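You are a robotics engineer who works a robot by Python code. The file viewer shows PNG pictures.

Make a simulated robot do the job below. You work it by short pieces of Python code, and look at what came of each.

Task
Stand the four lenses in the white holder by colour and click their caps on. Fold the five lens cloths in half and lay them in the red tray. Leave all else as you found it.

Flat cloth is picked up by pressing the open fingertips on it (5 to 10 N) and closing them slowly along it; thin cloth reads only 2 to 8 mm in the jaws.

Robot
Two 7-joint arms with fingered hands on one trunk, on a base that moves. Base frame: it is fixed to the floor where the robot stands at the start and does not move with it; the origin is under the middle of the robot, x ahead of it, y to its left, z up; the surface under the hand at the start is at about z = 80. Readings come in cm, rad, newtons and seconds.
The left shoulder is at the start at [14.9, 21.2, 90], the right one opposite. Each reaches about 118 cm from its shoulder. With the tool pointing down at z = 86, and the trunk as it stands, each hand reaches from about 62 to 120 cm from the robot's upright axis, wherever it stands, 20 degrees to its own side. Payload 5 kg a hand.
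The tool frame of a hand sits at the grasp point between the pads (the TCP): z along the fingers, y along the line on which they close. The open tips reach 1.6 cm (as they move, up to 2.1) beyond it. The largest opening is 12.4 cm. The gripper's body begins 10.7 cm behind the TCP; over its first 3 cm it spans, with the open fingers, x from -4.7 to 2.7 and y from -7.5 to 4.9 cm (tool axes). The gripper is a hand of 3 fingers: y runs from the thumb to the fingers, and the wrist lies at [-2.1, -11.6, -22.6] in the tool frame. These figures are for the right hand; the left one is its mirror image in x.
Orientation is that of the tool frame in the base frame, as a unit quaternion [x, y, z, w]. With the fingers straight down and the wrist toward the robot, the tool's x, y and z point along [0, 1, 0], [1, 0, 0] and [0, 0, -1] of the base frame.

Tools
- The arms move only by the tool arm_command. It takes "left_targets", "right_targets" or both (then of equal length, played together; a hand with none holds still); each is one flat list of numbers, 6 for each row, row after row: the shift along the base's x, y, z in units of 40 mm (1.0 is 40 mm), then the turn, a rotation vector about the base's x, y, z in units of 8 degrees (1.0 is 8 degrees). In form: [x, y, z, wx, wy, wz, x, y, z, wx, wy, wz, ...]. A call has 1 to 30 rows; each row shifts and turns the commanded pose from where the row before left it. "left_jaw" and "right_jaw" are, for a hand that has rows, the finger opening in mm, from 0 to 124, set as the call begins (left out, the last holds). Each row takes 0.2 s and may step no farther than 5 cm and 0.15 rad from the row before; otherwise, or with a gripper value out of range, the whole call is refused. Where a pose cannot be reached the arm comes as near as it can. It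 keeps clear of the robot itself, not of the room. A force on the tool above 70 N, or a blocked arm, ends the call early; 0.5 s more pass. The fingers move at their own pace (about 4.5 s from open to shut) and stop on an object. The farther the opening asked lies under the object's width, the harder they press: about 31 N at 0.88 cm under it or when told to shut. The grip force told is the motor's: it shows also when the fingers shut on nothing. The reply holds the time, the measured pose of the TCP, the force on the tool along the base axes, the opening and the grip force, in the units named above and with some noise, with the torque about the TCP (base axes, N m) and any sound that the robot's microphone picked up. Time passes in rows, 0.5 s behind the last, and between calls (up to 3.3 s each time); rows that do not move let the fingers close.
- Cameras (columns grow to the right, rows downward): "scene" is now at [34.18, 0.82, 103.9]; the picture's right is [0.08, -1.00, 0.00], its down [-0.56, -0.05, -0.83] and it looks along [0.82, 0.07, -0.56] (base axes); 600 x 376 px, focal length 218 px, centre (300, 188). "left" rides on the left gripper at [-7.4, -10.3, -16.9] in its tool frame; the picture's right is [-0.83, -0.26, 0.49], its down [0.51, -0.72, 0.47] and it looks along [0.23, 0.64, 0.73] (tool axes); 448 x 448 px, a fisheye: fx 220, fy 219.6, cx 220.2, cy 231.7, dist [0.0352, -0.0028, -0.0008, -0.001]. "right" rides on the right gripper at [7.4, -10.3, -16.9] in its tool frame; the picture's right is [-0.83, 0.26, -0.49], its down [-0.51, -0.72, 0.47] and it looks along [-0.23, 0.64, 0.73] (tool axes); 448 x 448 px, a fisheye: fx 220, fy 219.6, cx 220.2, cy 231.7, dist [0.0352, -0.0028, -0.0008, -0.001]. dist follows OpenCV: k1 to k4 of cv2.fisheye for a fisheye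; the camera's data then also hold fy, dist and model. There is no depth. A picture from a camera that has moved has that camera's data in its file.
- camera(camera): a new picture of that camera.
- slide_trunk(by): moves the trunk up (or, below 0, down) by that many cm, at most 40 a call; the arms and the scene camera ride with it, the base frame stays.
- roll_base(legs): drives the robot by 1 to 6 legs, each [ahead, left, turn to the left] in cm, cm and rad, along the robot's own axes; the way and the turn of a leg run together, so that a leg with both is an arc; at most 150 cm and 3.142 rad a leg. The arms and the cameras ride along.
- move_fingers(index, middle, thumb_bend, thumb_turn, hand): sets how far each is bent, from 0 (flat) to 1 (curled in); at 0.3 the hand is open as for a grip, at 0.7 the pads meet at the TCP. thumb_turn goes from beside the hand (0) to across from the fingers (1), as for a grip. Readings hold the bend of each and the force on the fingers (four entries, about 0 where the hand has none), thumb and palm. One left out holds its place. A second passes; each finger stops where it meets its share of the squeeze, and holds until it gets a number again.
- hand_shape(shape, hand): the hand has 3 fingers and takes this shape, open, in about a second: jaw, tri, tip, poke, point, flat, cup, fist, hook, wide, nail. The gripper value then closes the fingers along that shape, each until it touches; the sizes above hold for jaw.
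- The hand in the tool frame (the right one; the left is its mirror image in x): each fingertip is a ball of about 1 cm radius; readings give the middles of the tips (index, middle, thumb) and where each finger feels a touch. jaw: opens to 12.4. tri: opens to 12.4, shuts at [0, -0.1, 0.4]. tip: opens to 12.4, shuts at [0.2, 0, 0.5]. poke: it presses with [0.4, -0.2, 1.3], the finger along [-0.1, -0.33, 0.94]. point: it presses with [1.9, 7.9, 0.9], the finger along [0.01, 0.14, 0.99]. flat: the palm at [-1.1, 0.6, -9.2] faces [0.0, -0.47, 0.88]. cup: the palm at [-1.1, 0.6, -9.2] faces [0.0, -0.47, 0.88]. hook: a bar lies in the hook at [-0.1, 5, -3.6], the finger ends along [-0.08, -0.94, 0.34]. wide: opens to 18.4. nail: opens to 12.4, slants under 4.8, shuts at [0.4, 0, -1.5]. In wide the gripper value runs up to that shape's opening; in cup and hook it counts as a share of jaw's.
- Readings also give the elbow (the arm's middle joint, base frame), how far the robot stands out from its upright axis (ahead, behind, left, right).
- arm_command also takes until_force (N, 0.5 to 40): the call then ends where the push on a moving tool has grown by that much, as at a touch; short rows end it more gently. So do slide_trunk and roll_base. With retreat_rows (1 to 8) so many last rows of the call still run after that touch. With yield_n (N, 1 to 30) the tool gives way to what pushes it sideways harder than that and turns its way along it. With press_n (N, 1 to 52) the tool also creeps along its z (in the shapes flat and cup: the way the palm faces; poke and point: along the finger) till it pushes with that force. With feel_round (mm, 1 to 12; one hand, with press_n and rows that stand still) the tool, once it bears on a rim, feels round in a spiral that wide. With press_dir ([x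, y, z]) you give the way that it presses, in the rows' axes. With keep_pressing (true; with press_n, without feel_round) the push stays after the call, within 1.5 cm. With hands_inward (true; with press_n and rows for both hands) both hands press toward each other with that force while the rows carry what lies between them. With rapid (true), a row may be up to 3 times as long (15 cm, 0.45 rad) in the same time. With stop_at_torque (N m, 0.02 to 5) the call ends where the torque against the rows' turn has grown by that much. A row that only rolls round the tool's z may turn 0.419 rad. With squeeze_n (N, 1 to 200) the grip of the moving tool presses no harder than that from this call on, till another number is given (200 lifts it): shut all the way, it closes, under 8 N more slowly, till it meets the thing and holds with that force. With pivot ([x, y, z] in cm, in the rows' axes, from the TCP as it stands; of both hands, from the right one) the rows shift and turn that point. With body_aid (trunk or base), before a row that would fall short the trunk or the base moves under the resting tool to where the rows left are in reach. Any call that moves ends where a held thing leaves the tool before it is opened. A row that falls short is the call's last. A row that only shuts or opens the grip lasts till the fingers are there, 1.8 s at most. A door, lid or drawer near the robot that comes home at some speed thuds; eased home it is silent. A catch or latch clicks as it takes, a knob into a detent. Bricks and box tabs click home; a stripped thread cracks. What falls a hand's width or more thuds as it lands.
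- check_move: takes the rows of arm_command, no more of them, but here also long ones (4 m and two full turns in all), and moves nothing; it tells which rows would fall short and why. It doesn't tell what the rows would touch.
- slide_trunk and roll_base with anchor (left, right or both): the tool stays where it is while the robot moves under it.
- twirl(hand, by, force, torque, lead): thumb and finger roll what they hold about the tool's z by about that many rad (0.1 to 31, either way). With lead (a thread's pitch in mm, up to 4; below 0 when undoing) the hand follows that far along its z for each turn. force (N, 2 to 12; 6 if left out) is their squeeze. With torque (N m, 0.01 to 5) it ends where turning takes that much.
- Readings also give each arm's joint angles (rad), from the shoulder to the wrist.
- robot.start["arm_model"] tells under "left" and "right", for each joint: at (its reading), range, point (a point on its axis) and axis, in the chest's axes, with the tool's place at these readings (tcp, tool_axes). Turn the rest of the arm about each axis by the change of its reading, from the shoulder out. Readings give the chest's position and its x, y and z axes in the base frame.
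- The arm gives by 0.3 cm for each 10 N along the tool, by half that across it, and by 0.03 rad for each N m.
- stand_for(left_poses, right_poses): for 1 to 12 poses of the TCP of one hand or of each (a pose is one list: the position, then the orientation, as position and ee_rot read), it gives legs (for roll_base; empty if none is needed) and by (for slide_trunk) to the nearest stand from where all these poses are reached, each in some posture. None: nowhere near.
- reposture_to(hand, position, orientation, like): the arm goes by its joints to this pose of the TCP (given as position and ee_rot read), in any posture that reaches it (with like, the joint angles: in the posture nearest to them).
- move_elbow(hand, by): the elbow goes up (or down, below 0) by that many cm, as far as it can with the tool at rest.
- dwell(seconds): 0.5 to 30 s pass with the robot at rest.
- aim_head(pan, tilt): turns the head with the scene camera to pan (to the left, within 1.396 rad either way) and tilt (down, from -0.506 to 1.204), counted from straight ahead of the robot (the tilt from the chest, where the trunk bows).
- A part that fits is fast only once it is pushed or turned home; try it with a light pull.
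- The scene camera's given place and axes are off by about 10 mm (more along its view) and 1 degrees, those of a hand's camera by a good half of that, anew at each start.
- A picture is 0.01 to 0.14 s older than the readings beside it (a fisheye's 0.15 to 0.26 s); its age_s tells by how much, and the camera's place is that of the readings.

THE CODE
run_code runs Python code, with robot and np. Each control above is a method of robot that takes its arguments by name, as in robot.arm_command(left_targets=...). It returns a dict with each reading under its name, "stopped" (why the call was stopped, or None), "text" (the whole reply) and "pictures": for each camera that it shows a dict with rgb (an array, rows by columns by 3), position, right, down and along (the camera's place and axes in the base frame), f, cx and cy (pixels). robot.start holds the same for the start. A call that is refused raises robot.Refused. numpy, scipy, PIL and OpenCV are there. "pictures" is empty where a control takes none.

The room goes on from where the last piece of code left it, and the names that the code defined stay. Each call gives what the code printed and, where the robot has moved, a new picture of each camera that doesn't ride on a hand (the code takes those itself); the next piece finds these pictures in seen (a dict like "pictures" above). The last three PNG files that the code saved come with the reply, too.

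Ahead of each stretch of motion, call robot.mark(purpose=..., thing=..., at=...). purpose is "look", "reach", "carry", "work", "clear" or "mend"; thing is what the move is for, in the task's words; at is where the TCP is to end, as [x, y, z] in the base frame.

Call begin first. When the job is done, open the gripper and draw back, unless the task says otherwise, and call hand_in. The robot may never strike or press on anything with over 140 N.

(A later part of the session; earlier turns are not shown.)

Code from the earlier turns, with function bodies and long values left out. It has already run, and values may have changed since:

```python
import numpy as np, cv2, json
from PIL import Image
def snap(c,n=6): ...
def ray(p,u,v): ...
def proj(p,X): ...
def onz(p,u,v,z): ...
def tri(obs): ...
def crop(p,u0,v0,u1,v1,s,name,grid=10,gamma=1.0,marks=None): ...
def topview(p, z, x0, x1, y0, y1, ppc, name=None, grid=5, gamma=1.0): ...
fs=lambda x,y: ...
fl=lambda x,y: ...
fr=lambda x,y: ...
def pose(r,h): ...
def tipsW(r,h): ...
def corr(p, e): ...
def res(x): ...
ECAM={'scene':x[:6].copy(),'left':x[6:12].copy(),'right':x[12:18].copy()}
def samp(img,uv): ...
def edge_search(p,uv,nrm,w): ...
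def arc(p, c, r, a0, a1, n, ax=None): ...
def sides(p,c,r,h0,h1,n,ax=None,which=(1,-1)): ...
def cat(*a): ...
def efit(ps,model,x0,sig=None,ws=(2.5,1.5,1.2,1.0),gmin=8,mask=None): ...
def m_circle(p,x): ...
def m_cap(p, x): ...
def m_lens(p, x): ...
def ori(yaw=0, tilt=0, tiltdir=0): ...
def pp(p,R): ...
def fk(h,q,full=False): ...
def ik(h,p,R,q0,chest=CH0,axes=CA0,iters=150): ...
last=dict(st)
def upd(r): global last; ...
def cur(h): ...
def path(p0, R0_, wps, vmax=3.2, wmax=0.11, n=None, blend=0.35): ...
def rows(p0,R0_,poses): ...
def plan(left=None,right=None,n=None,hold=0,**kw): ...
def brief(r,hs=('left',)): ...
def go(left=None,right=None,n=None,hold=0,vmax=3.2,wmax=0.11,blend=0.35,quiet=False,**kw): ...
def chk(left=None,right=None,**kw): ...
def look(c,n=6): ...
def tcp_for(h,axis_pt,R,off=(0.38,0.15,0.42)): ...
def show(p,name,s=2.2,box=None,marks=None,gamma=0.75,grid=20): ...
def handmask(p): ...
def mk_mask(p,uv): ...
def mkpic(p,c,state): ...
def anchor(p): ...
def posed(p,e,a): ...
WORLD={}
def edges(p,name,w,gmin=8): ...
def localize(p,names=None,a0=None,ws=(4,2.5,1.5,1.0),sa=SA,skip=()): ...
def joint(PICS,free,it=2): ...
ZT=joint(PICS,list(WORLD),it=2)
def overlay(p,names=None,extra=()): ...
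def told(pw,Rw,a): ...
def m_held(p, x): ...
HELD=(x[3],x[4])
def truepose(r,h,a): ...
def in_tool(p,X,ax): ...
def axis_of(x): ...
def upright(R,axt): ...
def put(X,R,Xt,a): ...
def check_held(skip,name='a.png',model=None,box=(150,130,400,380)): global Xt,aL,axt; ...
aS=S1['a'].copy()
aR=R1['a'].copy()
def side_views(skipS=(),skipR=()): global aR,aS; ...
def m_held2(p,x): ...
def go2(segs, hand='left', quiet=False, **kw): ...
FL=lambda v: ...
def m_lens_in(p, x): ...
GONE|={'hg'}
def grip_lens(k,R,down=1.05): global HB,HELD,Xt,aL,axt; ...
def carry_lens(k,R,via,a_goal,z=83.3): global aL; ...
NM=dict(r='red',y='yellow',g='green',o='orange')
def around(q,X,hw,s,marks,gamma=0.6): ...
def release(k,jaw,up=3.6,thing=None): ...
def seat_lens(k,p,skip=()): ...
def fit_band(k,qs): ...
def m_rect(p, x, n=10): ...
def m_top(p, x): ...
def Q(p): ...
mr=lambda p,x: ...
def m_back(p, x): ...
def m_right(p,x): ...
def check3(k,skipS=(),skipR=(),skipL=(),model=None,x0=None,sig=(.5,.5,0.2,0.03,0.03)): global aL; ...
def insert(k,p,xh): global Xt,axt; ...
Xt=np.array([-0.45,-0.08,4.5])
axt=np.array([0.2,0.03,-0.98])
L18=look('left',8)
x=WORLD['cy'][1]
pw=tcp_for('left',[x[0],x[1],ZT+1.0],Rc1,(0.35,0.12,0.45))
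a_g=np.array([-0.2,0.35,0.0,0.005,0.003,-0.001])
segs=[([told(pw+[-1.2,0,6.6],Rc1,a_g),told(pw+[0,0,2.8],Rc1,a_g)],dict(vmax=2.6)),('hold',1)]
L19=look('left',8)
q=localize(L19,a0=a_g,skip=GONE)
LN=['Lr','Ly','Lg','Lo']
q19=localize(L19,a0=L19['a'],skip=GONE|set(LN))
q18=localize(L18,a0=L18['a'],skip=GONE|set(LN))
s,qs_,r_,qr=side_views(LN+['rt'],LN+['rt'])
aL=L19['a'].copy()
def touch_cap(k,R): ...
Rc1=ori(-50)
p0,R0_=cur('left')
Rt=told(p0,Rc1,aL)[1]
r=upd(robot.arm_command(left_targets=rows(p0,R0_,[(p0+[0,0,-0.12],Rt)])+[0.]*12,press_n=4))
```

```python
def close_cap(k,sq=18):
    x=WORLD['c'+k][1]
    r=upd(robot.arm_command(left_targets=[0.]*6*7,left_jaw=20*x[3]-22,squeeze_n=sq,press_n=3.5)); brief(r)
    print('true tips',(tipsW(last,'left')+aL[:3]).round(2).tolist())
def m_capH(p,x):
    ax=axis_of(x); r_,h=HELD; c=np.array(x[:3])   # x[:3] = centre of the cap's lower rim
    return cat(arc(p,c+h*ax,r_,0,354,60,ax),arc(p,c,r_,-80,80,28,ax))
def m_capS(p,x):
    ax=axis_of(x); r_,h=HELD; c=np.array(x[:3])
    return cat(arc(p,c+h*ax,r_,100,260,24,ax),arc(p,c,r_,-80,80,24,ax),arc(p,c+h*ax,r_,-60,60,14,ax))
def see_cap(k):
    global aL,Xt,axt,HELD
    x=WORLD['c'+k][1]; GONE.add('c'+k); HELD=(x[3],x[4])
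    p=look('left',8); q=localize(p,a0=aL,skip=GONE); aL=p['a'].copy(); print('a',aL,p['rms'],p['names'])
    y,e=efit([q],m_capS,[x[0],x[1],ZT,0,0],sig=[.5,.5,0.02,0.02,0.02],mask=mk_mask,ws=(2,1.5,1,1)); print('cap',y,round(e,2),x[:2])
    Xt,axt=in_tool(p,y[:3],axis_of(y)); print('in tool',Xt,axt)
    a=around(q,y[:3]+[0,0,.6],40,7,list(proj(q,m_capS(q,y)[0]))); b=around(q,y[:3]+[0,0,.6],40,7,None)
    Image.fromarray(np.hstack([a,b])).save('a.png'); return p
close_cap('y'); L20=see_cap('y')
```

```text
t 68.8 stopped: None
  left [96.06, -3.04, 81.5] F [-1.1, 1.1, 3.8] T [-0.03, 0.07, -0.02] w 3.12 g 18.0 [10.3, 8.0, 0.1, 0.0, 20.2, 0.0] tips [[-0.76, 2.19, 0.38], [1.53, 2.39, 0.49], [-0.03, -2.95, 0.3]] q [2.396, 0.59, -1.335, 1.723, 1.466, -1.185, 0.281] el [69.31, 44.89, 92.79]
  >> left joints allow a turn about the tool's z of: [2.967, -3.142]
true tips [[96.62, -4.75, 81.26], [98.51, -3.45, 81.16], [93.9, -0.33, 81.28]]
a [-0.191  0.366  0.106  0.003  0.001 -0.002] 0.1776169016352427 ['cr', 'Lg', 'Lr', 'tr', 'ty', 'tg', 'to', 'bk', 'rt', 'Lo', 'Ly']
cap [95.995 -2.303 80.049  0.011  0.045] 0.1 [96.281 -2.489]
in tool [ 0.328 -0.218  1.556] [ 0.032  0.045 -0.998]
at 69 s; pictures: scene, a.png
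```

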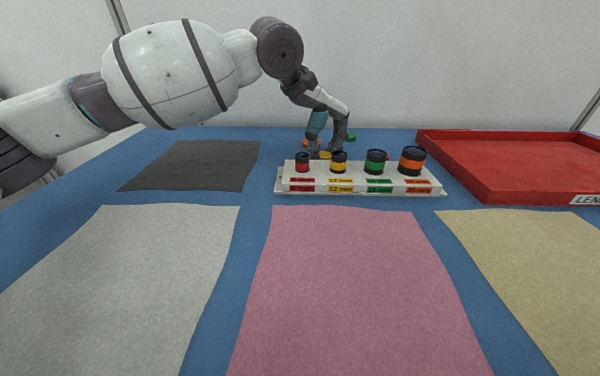

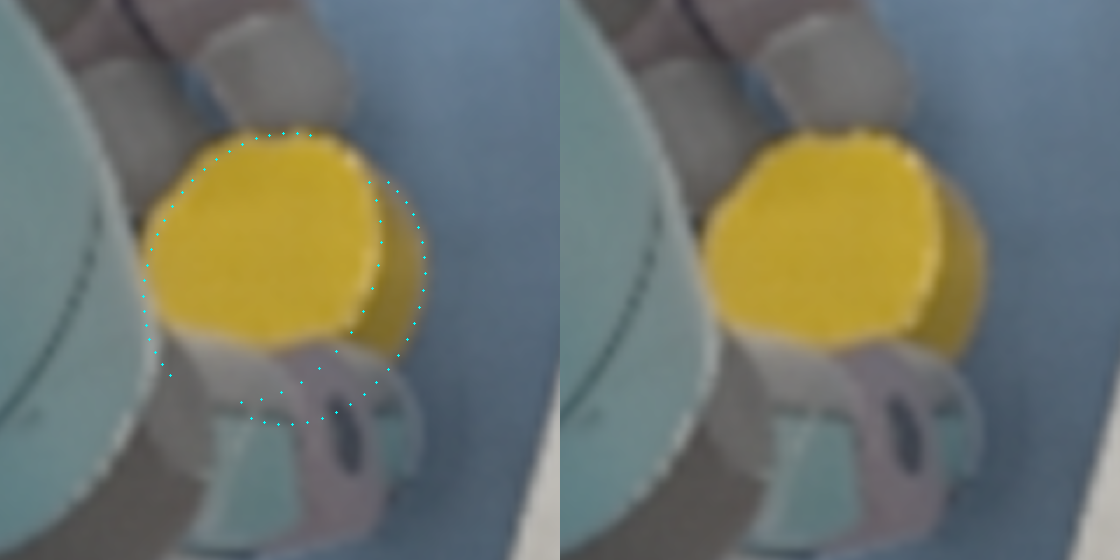

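```python
axt=np.array([0.0,0.0,-1.0])
def carry_cap(k,R,via,a_goal,dz=0.55):
    global aL
    l=WORLD['L'+k][1]; top=l[2]+l[4]; Rn=upright(R,axt)
    P_,Rt=truepose(last,'left',aL)
    robot.mark(purpose='carry',thing=NM[k]+' cap',at=FL(put([l[0],l[1],top-0.9],Rn,Xt,a_goal)[0]))
    wps=[put(v,Rt if i==0 else Rn,Xt,aL if i==0 else a_goal) for i,v in enumerate(via)]+[put([l[0],l[1],top+dz],Rn,Xt,a_goal)]
    r=go(left=wps,hold=1,vmax=2.4); aL=np.array(a_goal)
def check_cap(k,skipS=(),skipR=(),skipL=()):
    global aL
    p=look('left',8); q=localize(p,a0=aL,skip=GONE|{'L'+k}|set(skipL)); aL=p['a'].copy(); print('a',aL,round(p['rms'],2),p['names'])
    s,qs_,r_,qr=side_views(('L'+k,'rt')+tuple(skipS),('L'+k,'rt')+tuple(skipR)); print('aS',aS,round(s['rms'],2),'aR',aR,round(r_['rms'],2))
    P_,R=truepose(last,'left',aL); X=P_+R.apply(Xt); v=R.apply(axt); x0=np.array([*X,-v[1],v[0]]); l=WORLD['L'+k][1]; print('expected',x0,'lens',l[:2],l[2]+l[4])
    y1,e=efit([q],m_capS,x0,sig=[.5,.5,0.03,0.03,0.03],mask=mk_mask,ws=(2,1.5,1.0)); print('left only',y1,round(e,2))
    y3,e=efit([q,qs_,qr],m_capS,x0,sig=[.5,.5,0.2,0.05,0.05],mask=mk_mask,ws=(2,1.5,1.0,1.0)); print('three',y3,round(e,2))
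    ims=[around(qq,y3[:3]+[0,0,-0.5],hw,200/hw,list(proj(qq,m_capS(qq,y3)[0][::2]))+list(proj(qq,arc(qq,[l[0],l[1],l[2]+l[4]],l[3],-90,90,9)[0]))+list(proj(qq,arc(qq,[l[0],l[1],l[2]+l[4]-1.22],l[3],-90,90,9)[0])),0.6) for qq,hw in((q,36),(qs_,20),(qr,22))]
    ims2=[around(qq,y3[:3]+[0,0,-0.5],hw,200/hw,None,0.6) for qq,hw in((q,36),(qs_,20),(qr,22))]
    Image.fromarray(np.vstack([np.hstack(ims),np.hstack(ims2)])).save('a.png')
    return p,x0,y1,y3
carry_cap('y',ori(-45),[[95,-2.6,87.3],[87.2,-5,88.0]],np.array([-0.08,0.32,0.0,0.003,0.001,0.0]))
L21,x0,y1,y3=check_cap('y')
```

```text
t 71.1 stopped: None
  left [86.61, -5.8, 88.14] F [0.1, 0.4, -0.4] T [-0.09, 0.0, -0.03] w 2.91 g 12.4 [6.5, 5.8, 0.1, 0.1, 11.9, 0.0] tips [[-0.95, 2.17, 0.46], [1.68, 2.26, 0.55], [0.05, -2.91, 0.32]] q [2.52, 0.586, -1.316, 1.92, 1.461, -1.307, 0.604] el [68.71, 44.81, 98.01]
  >> left joints allow a turn about the tool's z of: [2.967, -2.443]
a [-0.065  0.366 -0.025  0.006  0.002  0.001] 0.08 ['cr', 'Lg', 'Lr', 'tr', 'ty', 'tg', 'to', 'bk', 'rt', 'Lo']
aS [-0.084 -0.006 -0.058 -0.003 -0.001 -0.001] 0.19 aR [-0.238  0.228 -0.05  -0.002 -0.    -0.001] 0.09
expected [86.617 -5.036 86.561  0.008  0.003] lens [86.6   -5.084] 86.11243328206064
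left only [86.669 -4.991 86.562  0.026  0.019] 0.07
three [86.751 -5.037 86.585  0.044 -0.058] 0.26
at 71 s; pictures: scene, a.png
```

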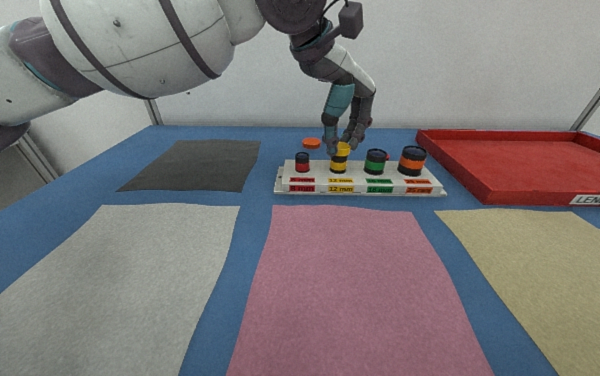

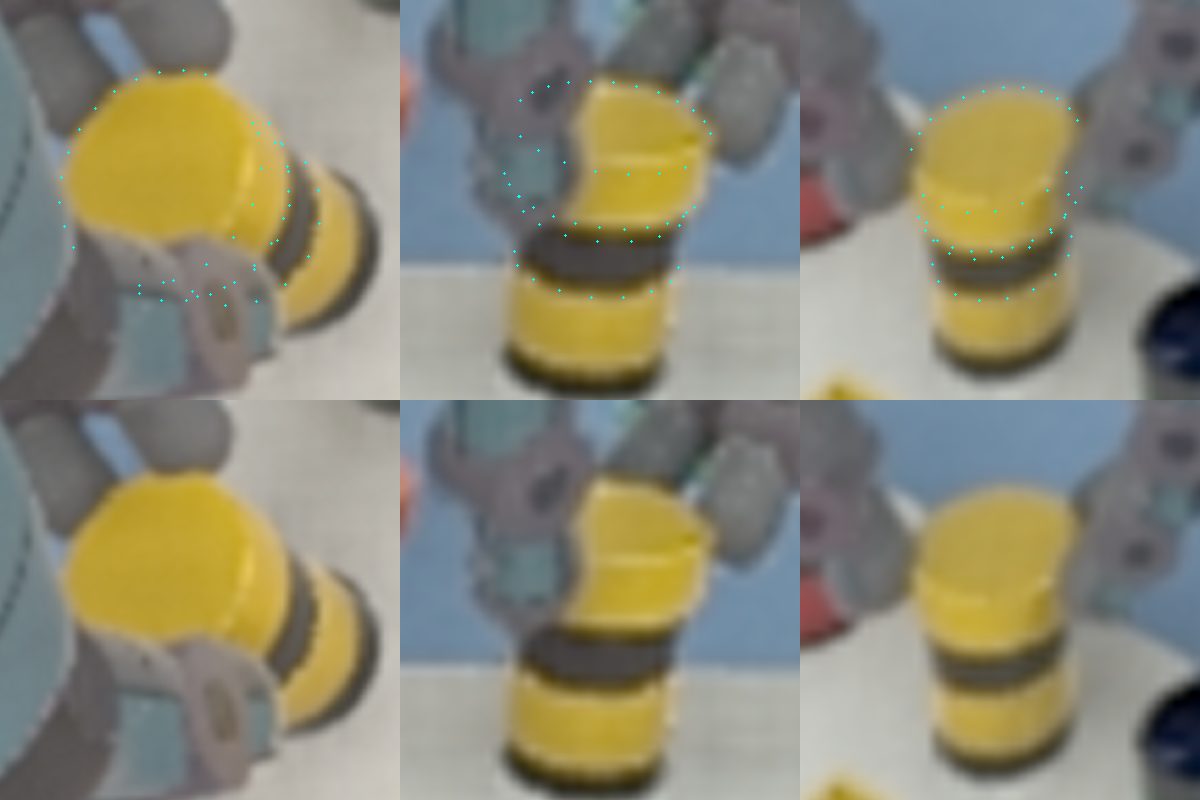

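```python
def set_cap(k,p,xh,f=4):
    global Xt,axt
    l=WORLD['L'+k][1]; top=l[2]+l[4]
    Xt,axt=in_tool(p,xh[:3],axis_of(xh)); Rn=upright(truepose(last,'left',aL)[1],axt)
    r=go(left=[put([l[0],l[1],top+0.25],Rn,Xt,aL),put([l[0],l[1],top-1.4],Rn,Xt,aL)],n=8,until_force=f,blend=0.1)
    P_,R=truepose(last,'left',aL); X=P_+R.apply(Xt); print('rim',X,'depth',top-X[2])
set_cap('y',L21,np.array([86.69,-5.02,86.58,0.02,-0.01]))
```

```text
t 73.1 stopped: stopped in row 8 (left hand): the force on the tool changed by as much as was asked; the commanded pose now lies on the row's line, as far along as the tool got
  left [86.59, -5.82, 87.01] F [-0.6, 0.1, 2.2] T [-0.07, -0.02, -0.01] w 2.91 g 17.1 [9.3, 7.3, 0.1, 0.1, 16.0, 0.0] tips [[-0.88, 2.06, 0.51], [1.49, 2.28, 0.56], [0.05, -2.91, 0.32]] q [2.492, 0.599, -1.311, 1.934, 1.449, -1.285, 0.611] el [68.69, 45.21, 96.8]
  >> left joints allow a turn about the tool's z of: [3.316, -2.618]
  >> stopped in row 8 (left hand): the force on the tool changed by as much as was asked; the commanded pose now lies on the row's line, as far along as the tool got
rim [86.658 -5.075 85.44 ] depth 0.6725454146439063
at 73 s; pictures: scene
```

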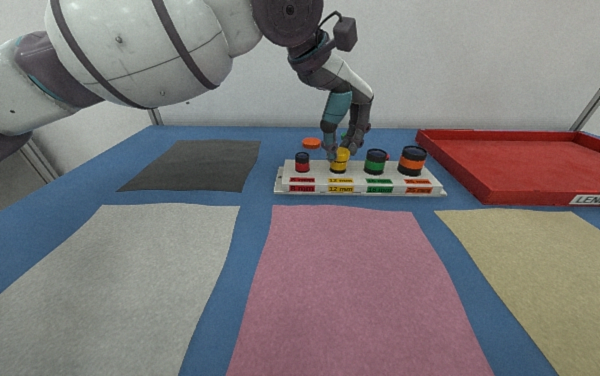

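```python
robot.mark(purpose='work',thing='yellow cap',at=FL(cur('left')[0]-[0,0,0.3]))
def press_cap(k,f=18,n=6,sq=30):
    l=WORLD['L'+k][1]; top=l[2]+l[4]
    r=upd(robot.arm_command(left_targets=[0.]*6*n,press_n=f,squeeze_n=sq)); brief(r)
    P_,R=truepose(last,'left',aL); X=P_+R.apply(Xt); print('rim',X,'depth',top-X[2])
press_cap('y')
L22,x0,y1,y3=check_cap('y')
```

```text
t 74.5 stopped: None
  left [86.49, -5.87, 86.7] F [-0.2, 0.4, 16.8] T [0.01, 0.03, -0.03] w 2.7 g 30.5 [17.3, 14.1, 0.0, 0.1, 30.0, 0.0] tips [[-0.95, 1.95, 0.33], [1.51, 2.2, 0.36], [0.05, -2.91, 0.32]] q [2.485, 0.599, -1.311, 1.939, 1.438, -1.281, 0.614] el [68.7, 45.29, 96.5]
  >> left joints allow a turn about the tool's z of: [3.316, -2.618]
  >> heard: snap
rim [86.566 -5.128 85.13 ] depth 0.9826399230667988
a [-0.108  0.379  0.061  0.005  0.003  0.001] 0.09 ['cr', 'Lg', 'Lr', 'tr', 'ty', 'tg', 'to', 'bk', 'rt', 'Lo']
aS [-0.039 -0.064  0.011 -0.001  0.001 -0.   ] 0.16 aR [-0.281  0.265 -0.026 -0.002 -0.002 -0.   ] 0.1
expected [86.521 -5.117 85.216 -0.005 -0.006] lens [86.6   -5.084] 86.11243328206064
left only [85.962 -4.771 85.215 -0.002 -0.017] 0.12
three [86.511 -5.078 85.426 -0.018 -0.061] 0.27
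at 74 s; pictures: scene, a.png
```

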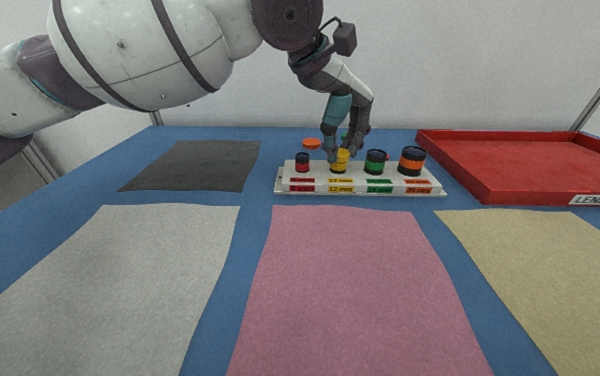

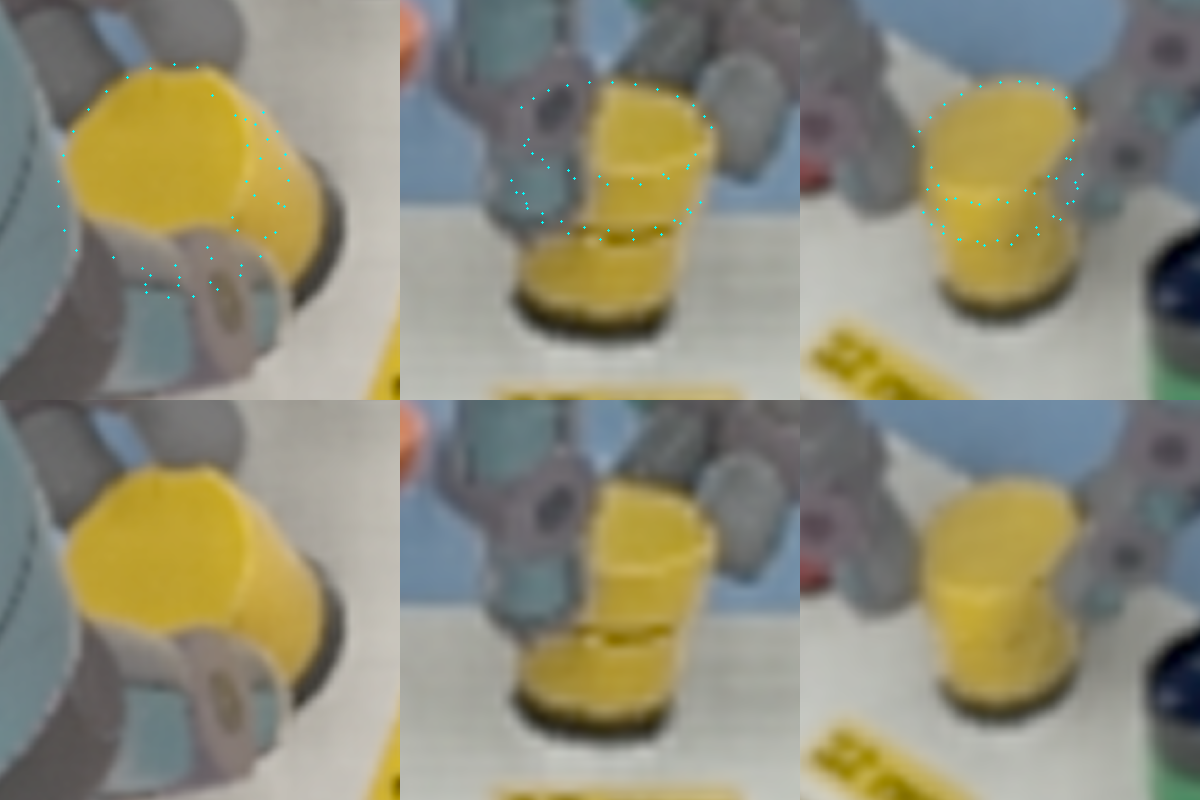

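```python
p0,R0_=cur('left')
r=go(left=[(p0+[0,0,0.9],R0_)],n=2,hold=1)
s=look('scene'); qs_=posed(s,ECAM['scene'],aS); pL=look('left'); ql=posed(pL,ECAM['left'],aL); r_=look('right'); qr=posed(r_,ECAM['right'],aR)
l=WORLD['Ly'][1]
Image.fromarray(np.hstack([around(qq,[l[0],l[1],85],hw,200/hw,None) for qq,hw in((ql,36),(qs_,20),(qr,22))])).save('a.png')
```

```text
t 75.1 stopped: None
  left [86.53, -5.87, 86.83] F [-2.0, 0.6, 3.7] T [-0.02, 0.05, -0.02] w 2.6 g 29.7 [16.5, 12.5, 0.0, 0.0, 29.2, 0.0] tips [[-0.95, 1.97, 0.52], [1.51, 2.2, 0.36], [0.05, -2.91, 0.32]] q [2.487, 0.597, -1.307, 1.936, 1.443, -1.29, 0.613] el [68.69, 45.18, 96.6]
  >> left joints allow a turn about the tool's z of: [3.316, -2.618]
at 75 s; pictures: scene, a.png
```

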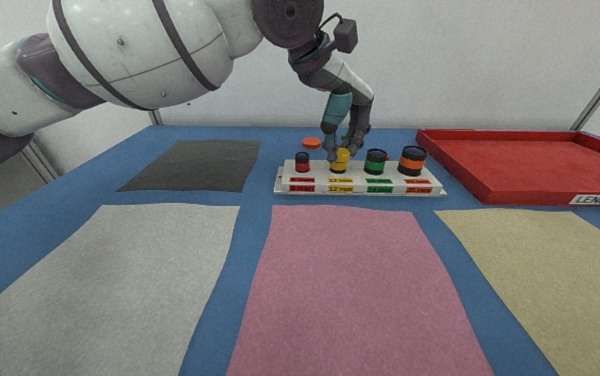

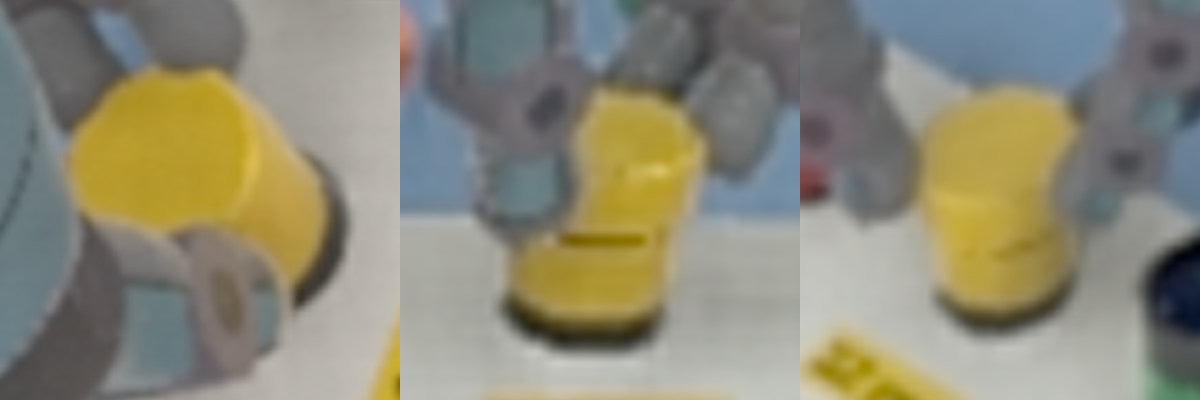

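```python
r=upd(robot.arm_command(left_targets=[0,0,0.1,0,0,0]*2+[0.]*6)); brief(r)
def views3(X,name='a.png',hws=(36,20,22)):
    s=look('scene'); qs_=posed(s,ECAM['scene'],aS); pL=look('left'); ql=posed(pL,ECAM['left'],aL); r_=look('right'); qr=posed(r_,ECAM['right'],aR)
    Image.fromarray(np.hstack([around(qq,X,hw,200/hw,None) for qq,hw in zip((ql,qs_,qr),hws)])).save(name)
views3([l[0],l[1],85])
```

```text
t 75.9 stopped: None
  left [86.57, -5.85, 87.43] F [0.2, 0.4, -1.4] T [-0.11, 0.03, -0.04] w 2.6 g 21.0 [13.2, 9.5, 0.1, 0.0, 20.8, 0.0] tips [[-0.88, 2.03, 0.52], [1.54, 2.15, 0.42], [-0.1, -2.94, 0.42]] q [2.491, 0.595, -1.3, 1.929, 1.452, -1.295, 0.609] el [68.69, 45.1, 96.81]
  >> left joints allow a turn about the tool's z of: [3.142, -2.618]
at 76 s; pictures: scene, a.png
```

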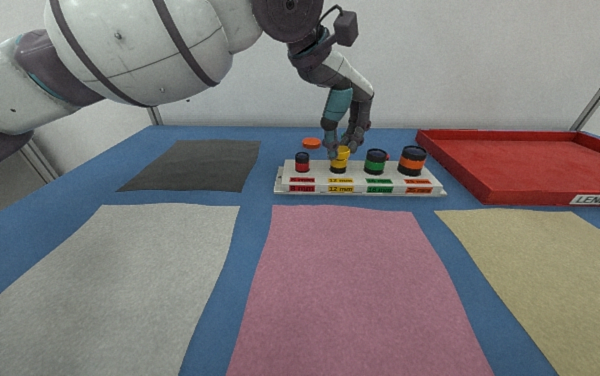

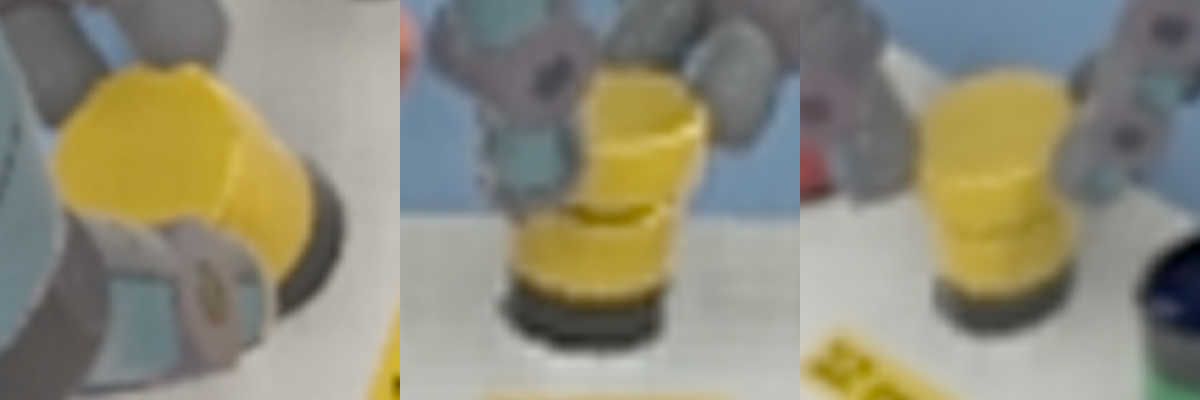

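```python
r=upd(robot.arm_command(left_targets=[0,0,-0.08,0,0,0]*2)); brief(r)
release('y',50,up=3.0,thing='yellow cap')
GONE.add('Ly')
def reach_cap(k,R,a_g,via,jaw):
    global aL
    x=WORLD['c'+k][1]
    pw=tcp_for('left',[x[0],x[1],ZT+1.05],R,(0.35,0.0,0.45))
    robot.mark(purpose='reach',thing=NM[k]+' cap',at=FL(pw))
    r=go2([([told(pw+v,R,a_g) for v in via]+[told(pw+[0,0,2.6],R,a_g)],dict(vmax=2.8)),('hold',1)],left_jaw=jaw)
    p=look('left',8); q=localize(p,a0=a_g,skip=GONE); print(p['a'],p['rms'],p['names']); aL=p['a'].copy()
    y,e=efit([q],m_cap,x,sig=[1,1,.01,.01,.01],mask=mk_mask); print(y,e,x)
    show(p,'a.png',3,(100,80,448,440),marks=overlay(p,[n for n in WORLD if n not in GONE])); return p
Rc2=ori(-55)
L23=reach_cap('r',Rc2,np.array([-0.25,0.58,0.05,0.005,0.002,0.0]),[[-2,2.5,7.5]],50)
```

```text
t 76.8 stopped: None
  left [86.57, -5.88, 86.88] F [-0.2, -0.2, 0.8] T [-0.06, 0.01, -0.02] w 2.68 g 21.0 [13.3, 9.7, 0.0, 0.0, 21.2, 0.0] tips [[-0.88, 2.03, 0.52], [1.54, 2.15, 0.42], [-0.1, -2.94, 0.42]] q [2.484, 0.597, -1.302, 1.936, 1.443, -1.292, 0.613] el [68.8, 45.19, 96.5]
  >> left joints allow a turn about the tool's z of: [3.316, -2.618]
t 81.6 stopped: None
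  left [96.8, -17.56, 84.04] F [0.2, 0.2, -0.4] T [-0.08, 0.02, -0.03] w 4.94 g 0.1 [0.0, 0.0, 0.1, 0.0, 0.0, 0.0] tips [[-0.83, 3.45, 0.47], [1.5, 3.54, 0.51], [0.04, -3.66, 0.41]] q [2.442, 0.304, -1.344, 1.513, 1.466, -1.201, 0.283] el [74.09, 32.18, 95.11]
  >> left joints allow a turn about the tool's z of: [1.745, -2.967]
[-0.195  0.584 -0.042  0.012  0.001 -0.   ] 0.2791334021406885 ['cr', 'cg', 'co', 'Lg', 'ty', 'tg', 'to', 'bk', 'rt', 'Lo']
[ 96.863 -16.824  81.219   1.761   1.18 ] 0.18627341998598226 [ 96.866 -16.811  81.218   1.728   1.175]
at 82 s; pictures: scene, a.png
```

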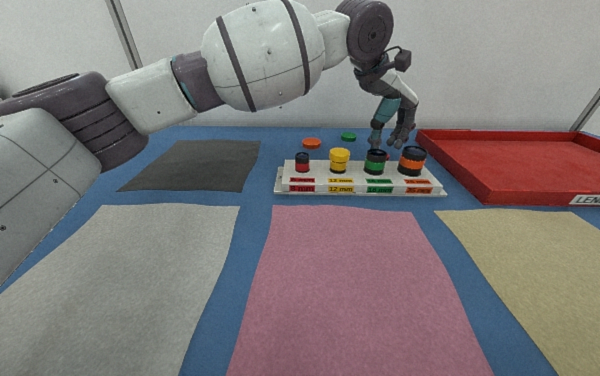

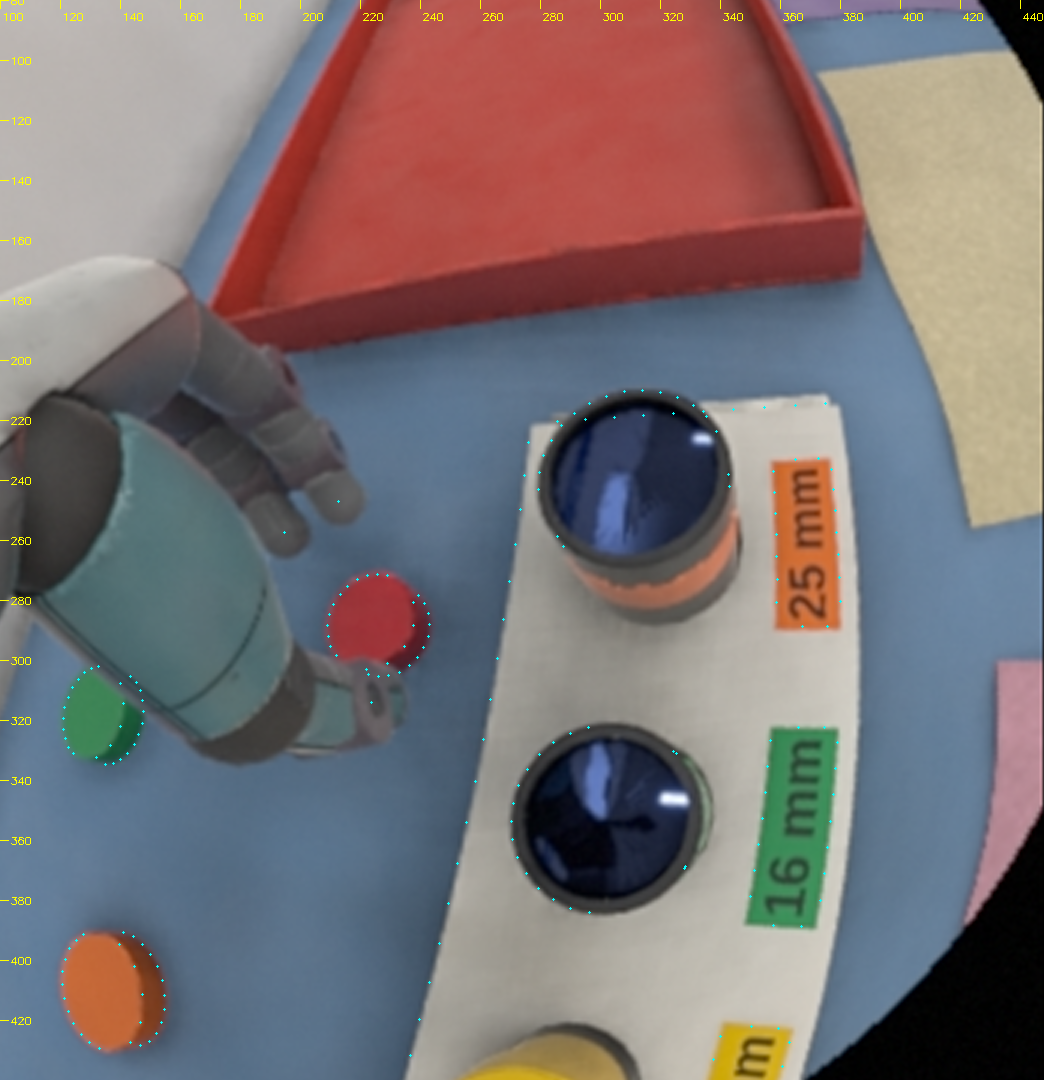

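```python
q23=localize(L23,a0=L23['a'],skip=GONE|set(LN)); print(L23['a'],L23['rms'])
for k in 'go':
    y0=WORLD['L'+k][1].copy()
    y,e=efit([q23,q19],m_lens_in,y0,sig=[.3,.3,.1,.1,.001],mask=mk_mask,ws=(2,1.5,1,1))
    y2,e2=efit([q23],m_circle,[y[0],y[1],y[2]+y[4],y[3]],sig=[.3,.3,.01,.1],mask=mk_mask,ws=(1.5,1,1))
    print(k,y0,y,round(e,2),y2,round(e2,2)); WORLD['L'+k][1]=y
def touch_cap(k,R):
    x=WORLD['c'+k][1]
    pw=tcp_for('left',[x[0],x[1],ZT+1.05],R,(0.35,-0.05,0.45))
    p1,R1_=told(pw+[0,0,0.25],R,aL)
    go(left=[(p1,R1_)],n=3,quiet=True)
    r=upd(robot.arm_command(left_targets=[0.]*6*3,press_n=5)); brief(r)
    print('true tips',(tipsW(last,'left')+aL[:3]).round(2).tolist())
aL=L23['a'].copy(); aL[3:]=[0.006,0.001,0]
touch_cap('r',Rc2); close_cap('r'); L24=see_cap('r')
```

```text
[-0.18   0.583  0.001  0.012  0.006 -0.   ] 0.2171452251567194
g [ 86.9   -12.433  80.77    1.922   5.73 ] [ 86.918 -12.445  80.656   2.001   5.73 ] 0.41 [ 86.938 -12.439  86.386   1.988] 0.19
o [ 87.424 -19.782  80.738   2.173   6.371] [ 87.455 -19.87   80.622   2.249   6.371] 0.31 [ 87.45  -19.849  86.993   2.267] 0.14
t 83.5 stopped: None
  left [96.74, -17.65, 81.49] F [0.6, 0.3, 4.6] T [0.06, 0.14, -0.03] w 4.97 g 0.0 [0.3, 0.0, 0.0, 0.0, 4.6, 0.0] tips [[-0.83, 3.45, 0.47], [1.5, 3.54, 0.51], [0.04, -3.66, 0.41]] q [2.407, 0.309, -1.351, 1.527, 1.44, -1.182, 0.279] el [74.2, 32.29, 93.5]
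  >> left joints allow a turn about the tool's z of: [1.92, -2.967]
true tips [[97.85, -20.37, 81.03], [99.81, -19.12, 80.98], [94.5, -14.04, 81.08]]
t 85.9 stopped: None
  left [96.72, -17.6, 81.51] F [0.3, 1.1, 3.6] T [0.0, 0.06, -0.02] w 2.47 g 18.0 [11.6, 7.8, 0.0, 0.0, 20.4, 0.0] tips [[-0.75, 1.97, 0.42], [1.57, 2.13, 0.52], [0.03, -2.75, 0.43]] q [2.407, 0.309, -1.349, 1.529, 1.44, -1.182, 0.281] el [74.2, 32.39, 93.5]
  >> left joints allow a turn about the tool's z of: [1.92, -2.967]
true tips [[97.05, -19.06, 81.1], [99.04, -17.87, 80.99], [94.99, -14.74, 81.08]]
a [-0.174  0.572  0.042  0.009  0.002 -0.   ] 0.22334239561368588 ['cg', 'co', 'Lg', 'tg', 'to', 'bk', 'rt', 'Lo']
cap [ 96.717 -16.733  80.049   0.017   0.034] 0.12 [ 96.866 -16.811]
in tool [ 0.307 -0.135  1.504] [ 0.019  0.027 -0.999]
at 86 s; pictures: scene, a.png
```

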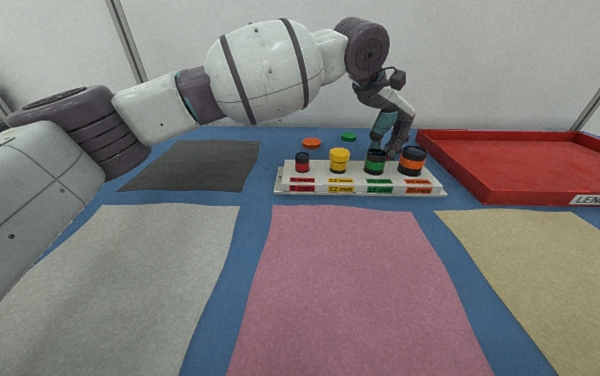

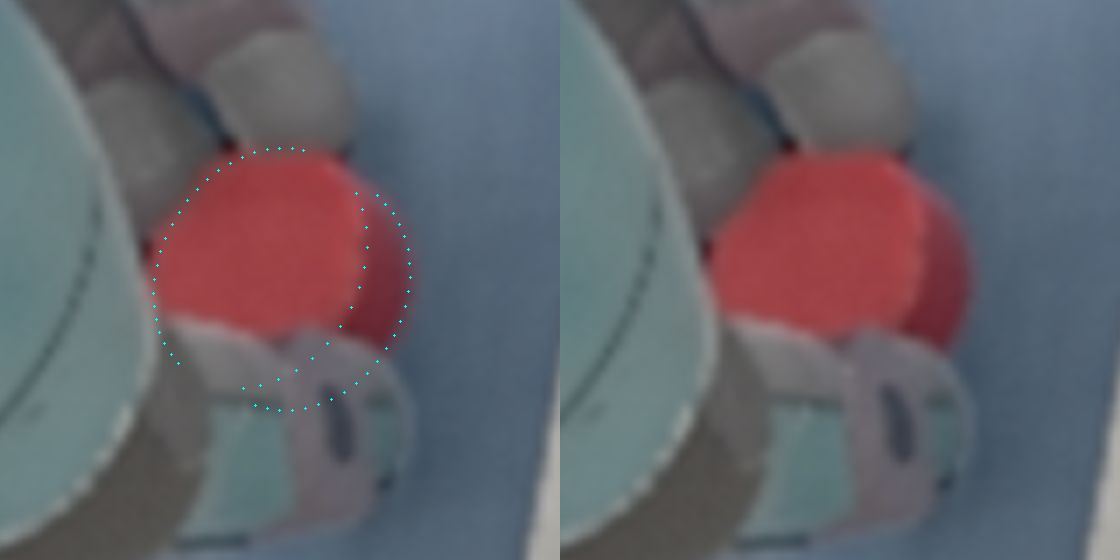

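```python
axt=np.array([0.0,0.0,-1.0]); Xt=Xt+[0.02,0.02,0]
carry_cap('r',ori(-42),[[96,-15.6,87.3],[87.3,1.8,88.2]],np.array([-0.08,0.25,0.0,0.003,0.0,0.0]),dz=0.7)
L25,x0,y1,y3=check_cap('r')
```

```text
t 89.1 stopped: None
  left [86.07, 1.74, 87.76] F [0.4, 0.5, -0.5] T [-0.11, 0.04, -0.06] w 2.5 g 18.0 [10.8, 8.7, 0.0, 0.0, 17.6, 0.1] tips [[-0.97, 2.09, 0.43], [1.61, 2.1, 0.4], [0.08, -2.63, 0.38]] q [2.475, 0.737, -1.262, 2.004, 1.468, -1.326, 0.567] el [65.01, 50.8, 95.81]
  >> left joints allow a turn about the tool's z of: [3.142, -2.269]
a [ 0.059  0.226  0.126  0.001  0.002 -0.001] 0.1 ['Lg', 'tr', 'ty', 'tg', 'to', 'bk', 'rt', 'Lo']
aS [-0.111 -0.061  0.004 -0.001 -0.    -0.   ] 0.22 aR [-0.24   0.109  0.064 -0.001  0.001  0.   ] 0.1
expected [86.272  2.278 86.381 -0.005 -0.004] lens [86.083  2.395] 85.6846414178268
left only [86.259  2.336 86.381  0.017 -0.007] 0.08
three [86.305  2.364 86.243 -0.001 -0.063] 0.25
at 89 s; pictures: scene, a.png
```

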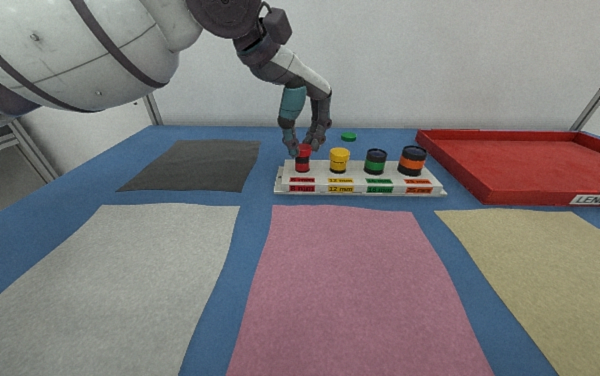

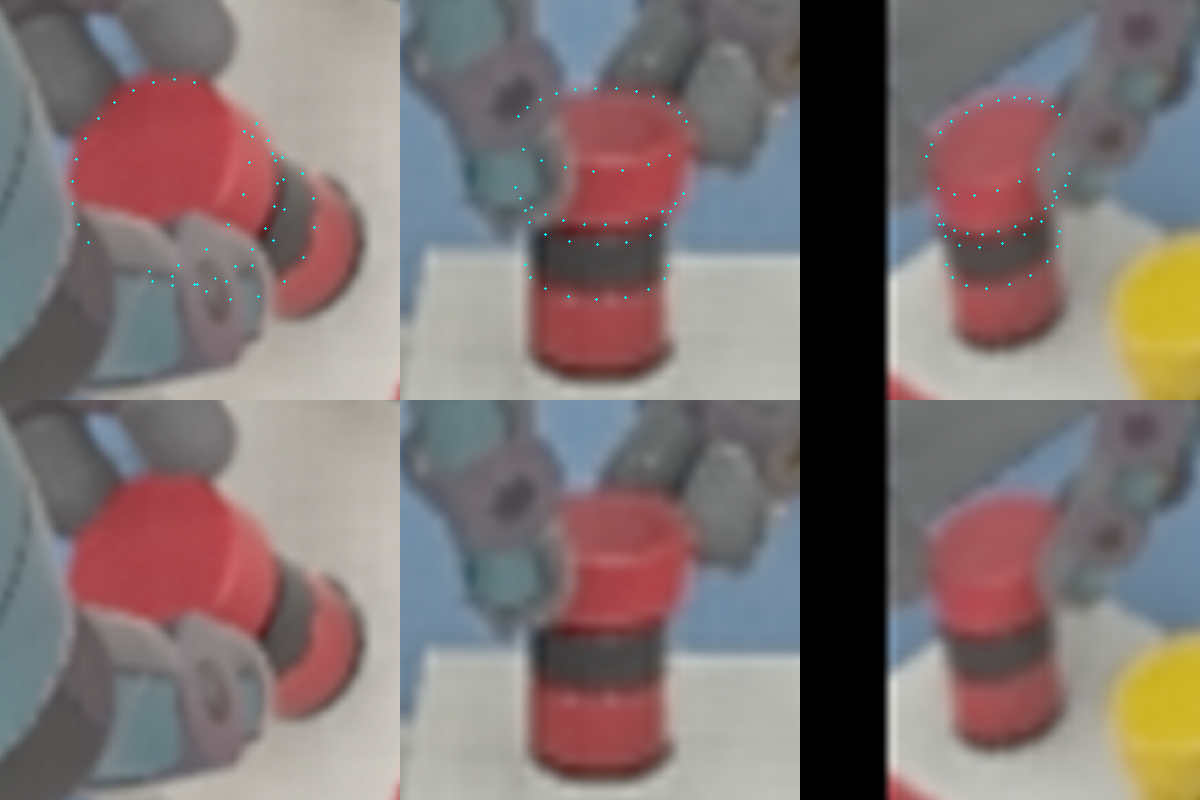

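```python
set_cap('r',L25,np.array([86.27,2.335,86.32,0.005,-0.01]))
```

```text
t 91.0 stopped: stopped in row 7 (left hand): the force on the tool changed by as much as was asked; the commanded pose now lies on the row's line, as far along as the tool got
  left [85.98, 1.82, 86.6] F [-0.3, -0.1, 0.7] T [-0.09, -0.06, 0.0] w 2.47 g 18.0 [11.2, 7.9, 0.0, 0.0, 17.5, 0.0] tips [[-0.97, 2.09, 0.43], [1.61, 2.1, 0.4], [-0.03, -2.6, 0.36]] q [2.468, 0.744, -1.276, 2.009, 1.468, -1.316, 0.574] el [64.9, 51.01, 95.5]
  >> left joints allow a turn about the tool's z of: [3.316, -2.443]
  >> stopped in row 7 (left hand): the force on the tool changed by as much as was asked; the commanded pose now lies on the row's line, as far along as the tool got
rim [86.159  2.414 85.158] depth 0.5267159851154304
at 91 s; pictures: scene
```

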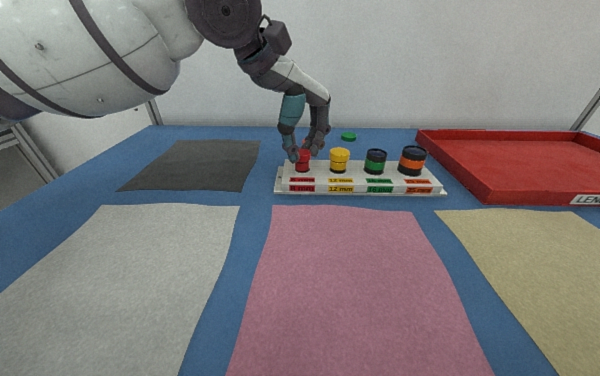

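```python
robot.mark(purpose='work',thing='red cap',at=FL(cur('left')[0]-[0,0,0.4]))
press_cap('r',sq=26)
l=WORLD['Lr'][1]; views3([l[0],l[1],85])
```

```text
t 92.8 stopped: None
  left [85.91, 1.77, 86.27] F [-1.3, -0.6, 17.8] T [-0.03, -0.02, -0.01] w 2.47 g 25.9 [18.7, 12.3, 0.0, 0.0, 28.9, 0.0] tips [[-0.94, 1.88, 0.36], [1.56, 1.98, 0.44], [0.15, -2.62, 0.43]] q [2.457, 0.747, -1.274, 2.016, 1.456, -1.307, 0.579] el [64.8, 51.21, 95.13]
  >> left joints allow a turn about the tool's z of: [3.316, -2.443]
  >> heard: snap
rim [86.094  2.357 84.827] depth 0.8578958628350648
at 93 s; pictures: scene, a.png
```

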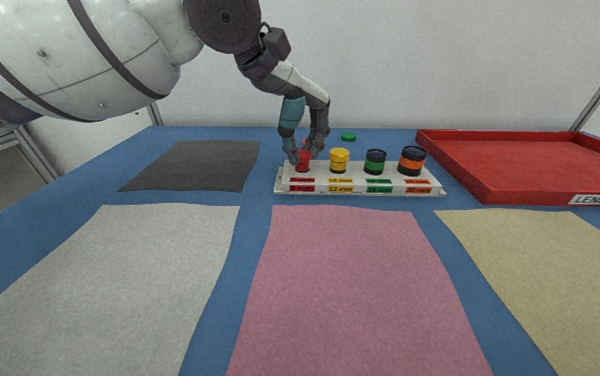

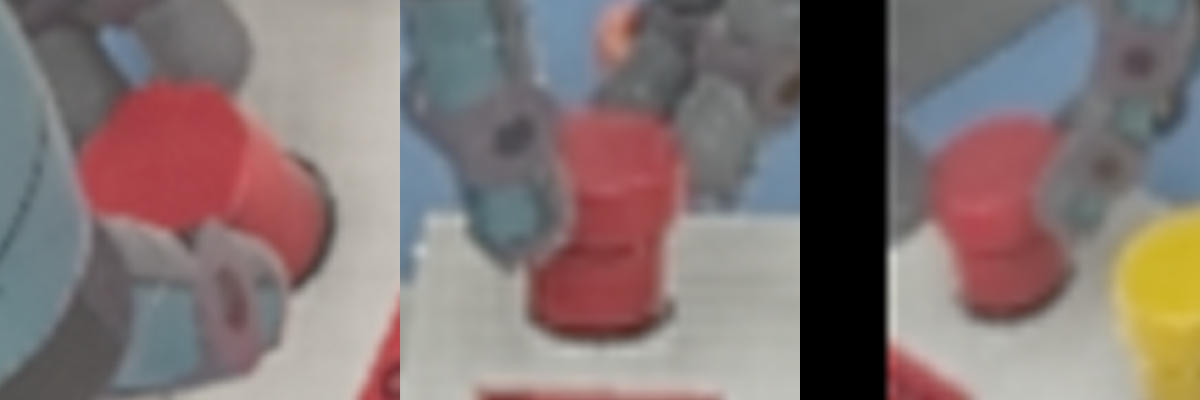

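```python
def pull(k):
    r=upd(robot.arm_command(left_targets=[0,0,0.2,0,0,0]*2+[0.]*6)); brief(r)
    l=WORLD['L'+k][1]; views3([l[0],l[1],85.5],hws=(40,22,24))
pull('r')
```

```text
t 93.9 stopped: None
  left [85.94, 1.82, 86.86] F [0.0, 0.5, -1.1] T [-0.11, -0.02, -0.03] w 2.29 g 18.7 [12.3, 8.8, 0.0, 0.1, 18.2, 0.0] tips [[-0.91, 1.9, 0.49], [1.57, 2.11, 0.5], [0.01, -2.6, 0.4]] q [2.463, 0.744, -1.264, 2.009, 1.468, -1.319, 0.576] el [64.9, 50.99, 95.31]
  >> left joints allow a turn about the tool's z of: [3.316, -2.443]
at 94 s; pictures: scene, a.png
```

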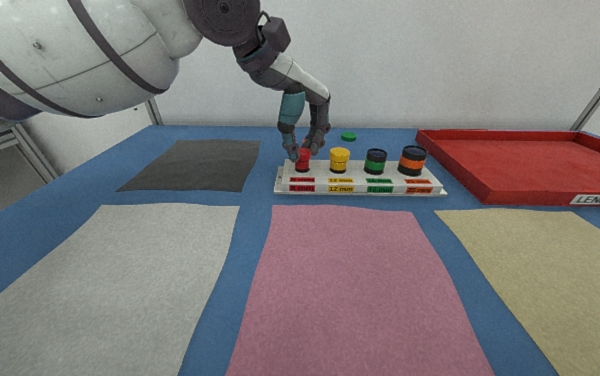

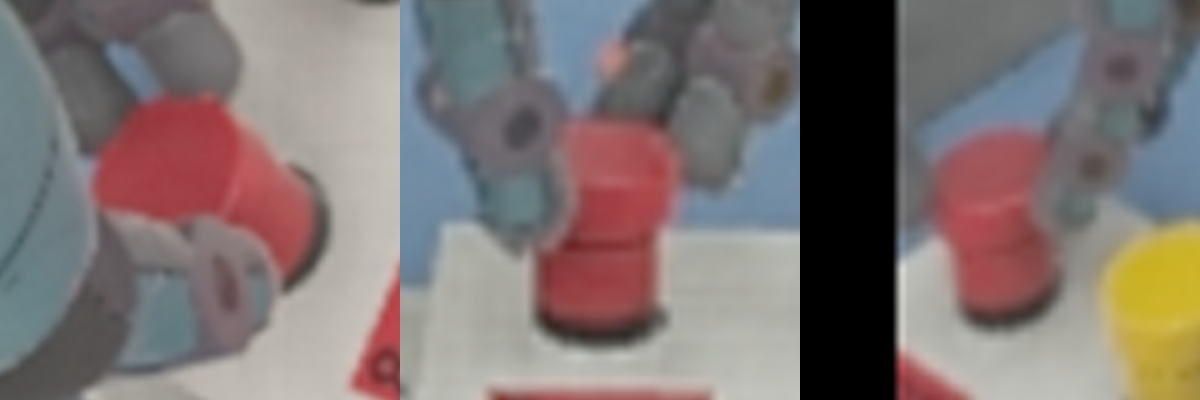

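```python
r=upd(robot.arm_command(left_targets=[0,0,-0.1,0,0,0])); brief(r)
release('r',48,up=3.0,thing='red cap')
GONE.add('Lr')
Rc3=ori(-45)
L26=reach_cap('o',Rc3,np.array([-0.25,0.4,0.05,0.004,0.003,-0.002]),[[-4,0.3,6.5]],66)
```

```text
t 94.5 stopped: None
  left [85.96, 1.81, 86.56] F [0.1, 0.4, -0.5] T [-0.1, 0.01, -0.03] w 2.29 g 18.3 [12.4, 8.7, 0.0, 0.1, 18.4, 0.0] tips [[-0.91, 1.9, 0.49], [1.57, 2.11, 0.5], [0.01, -2.6, 0.4]] q [2.457, 0.745, -1.265, 2.012, 1.463, -1.316, 0.578] el [64.9, 51.12, 95.11]
  >> left joints allow a turn about the tool's z of: [3.316, -2.443]
t 99.2 stopped: None
  left [104.02, 0.29, 84.05] F [0.0, 0.3, -0.3] T [-0.07, -0.01, -0.01] w 6.21 g 0.1 [0.1, 0.1, 0.0, 0.0, 0.1, 0.0] tips [[-0.87, 4.23, 0.5], [1.52, 4.17, 0.52], [0.05, -4.29, 0.43]] q [2.405, 0.539, -1.299, 1.497, 1.477, -1.23, 0.183] el [70.41, 42.8, 93.38]
  >> left joints allow a turn about the tool's z of: [1.745, -2.967]
[-0.246  0.385  0.111  0.007  0.009 -0.002] 0.20218023103992697 ['cg', 'co', 'Lg', 'to', 'bk', 'rt', 'Lo']
[104.066   0.97   81.243   2.568   1.189] 0.1394813686941173 [104.059   0.965  81.242   2.548   1.185]
at 99 s; pictures: scene, a.png
```

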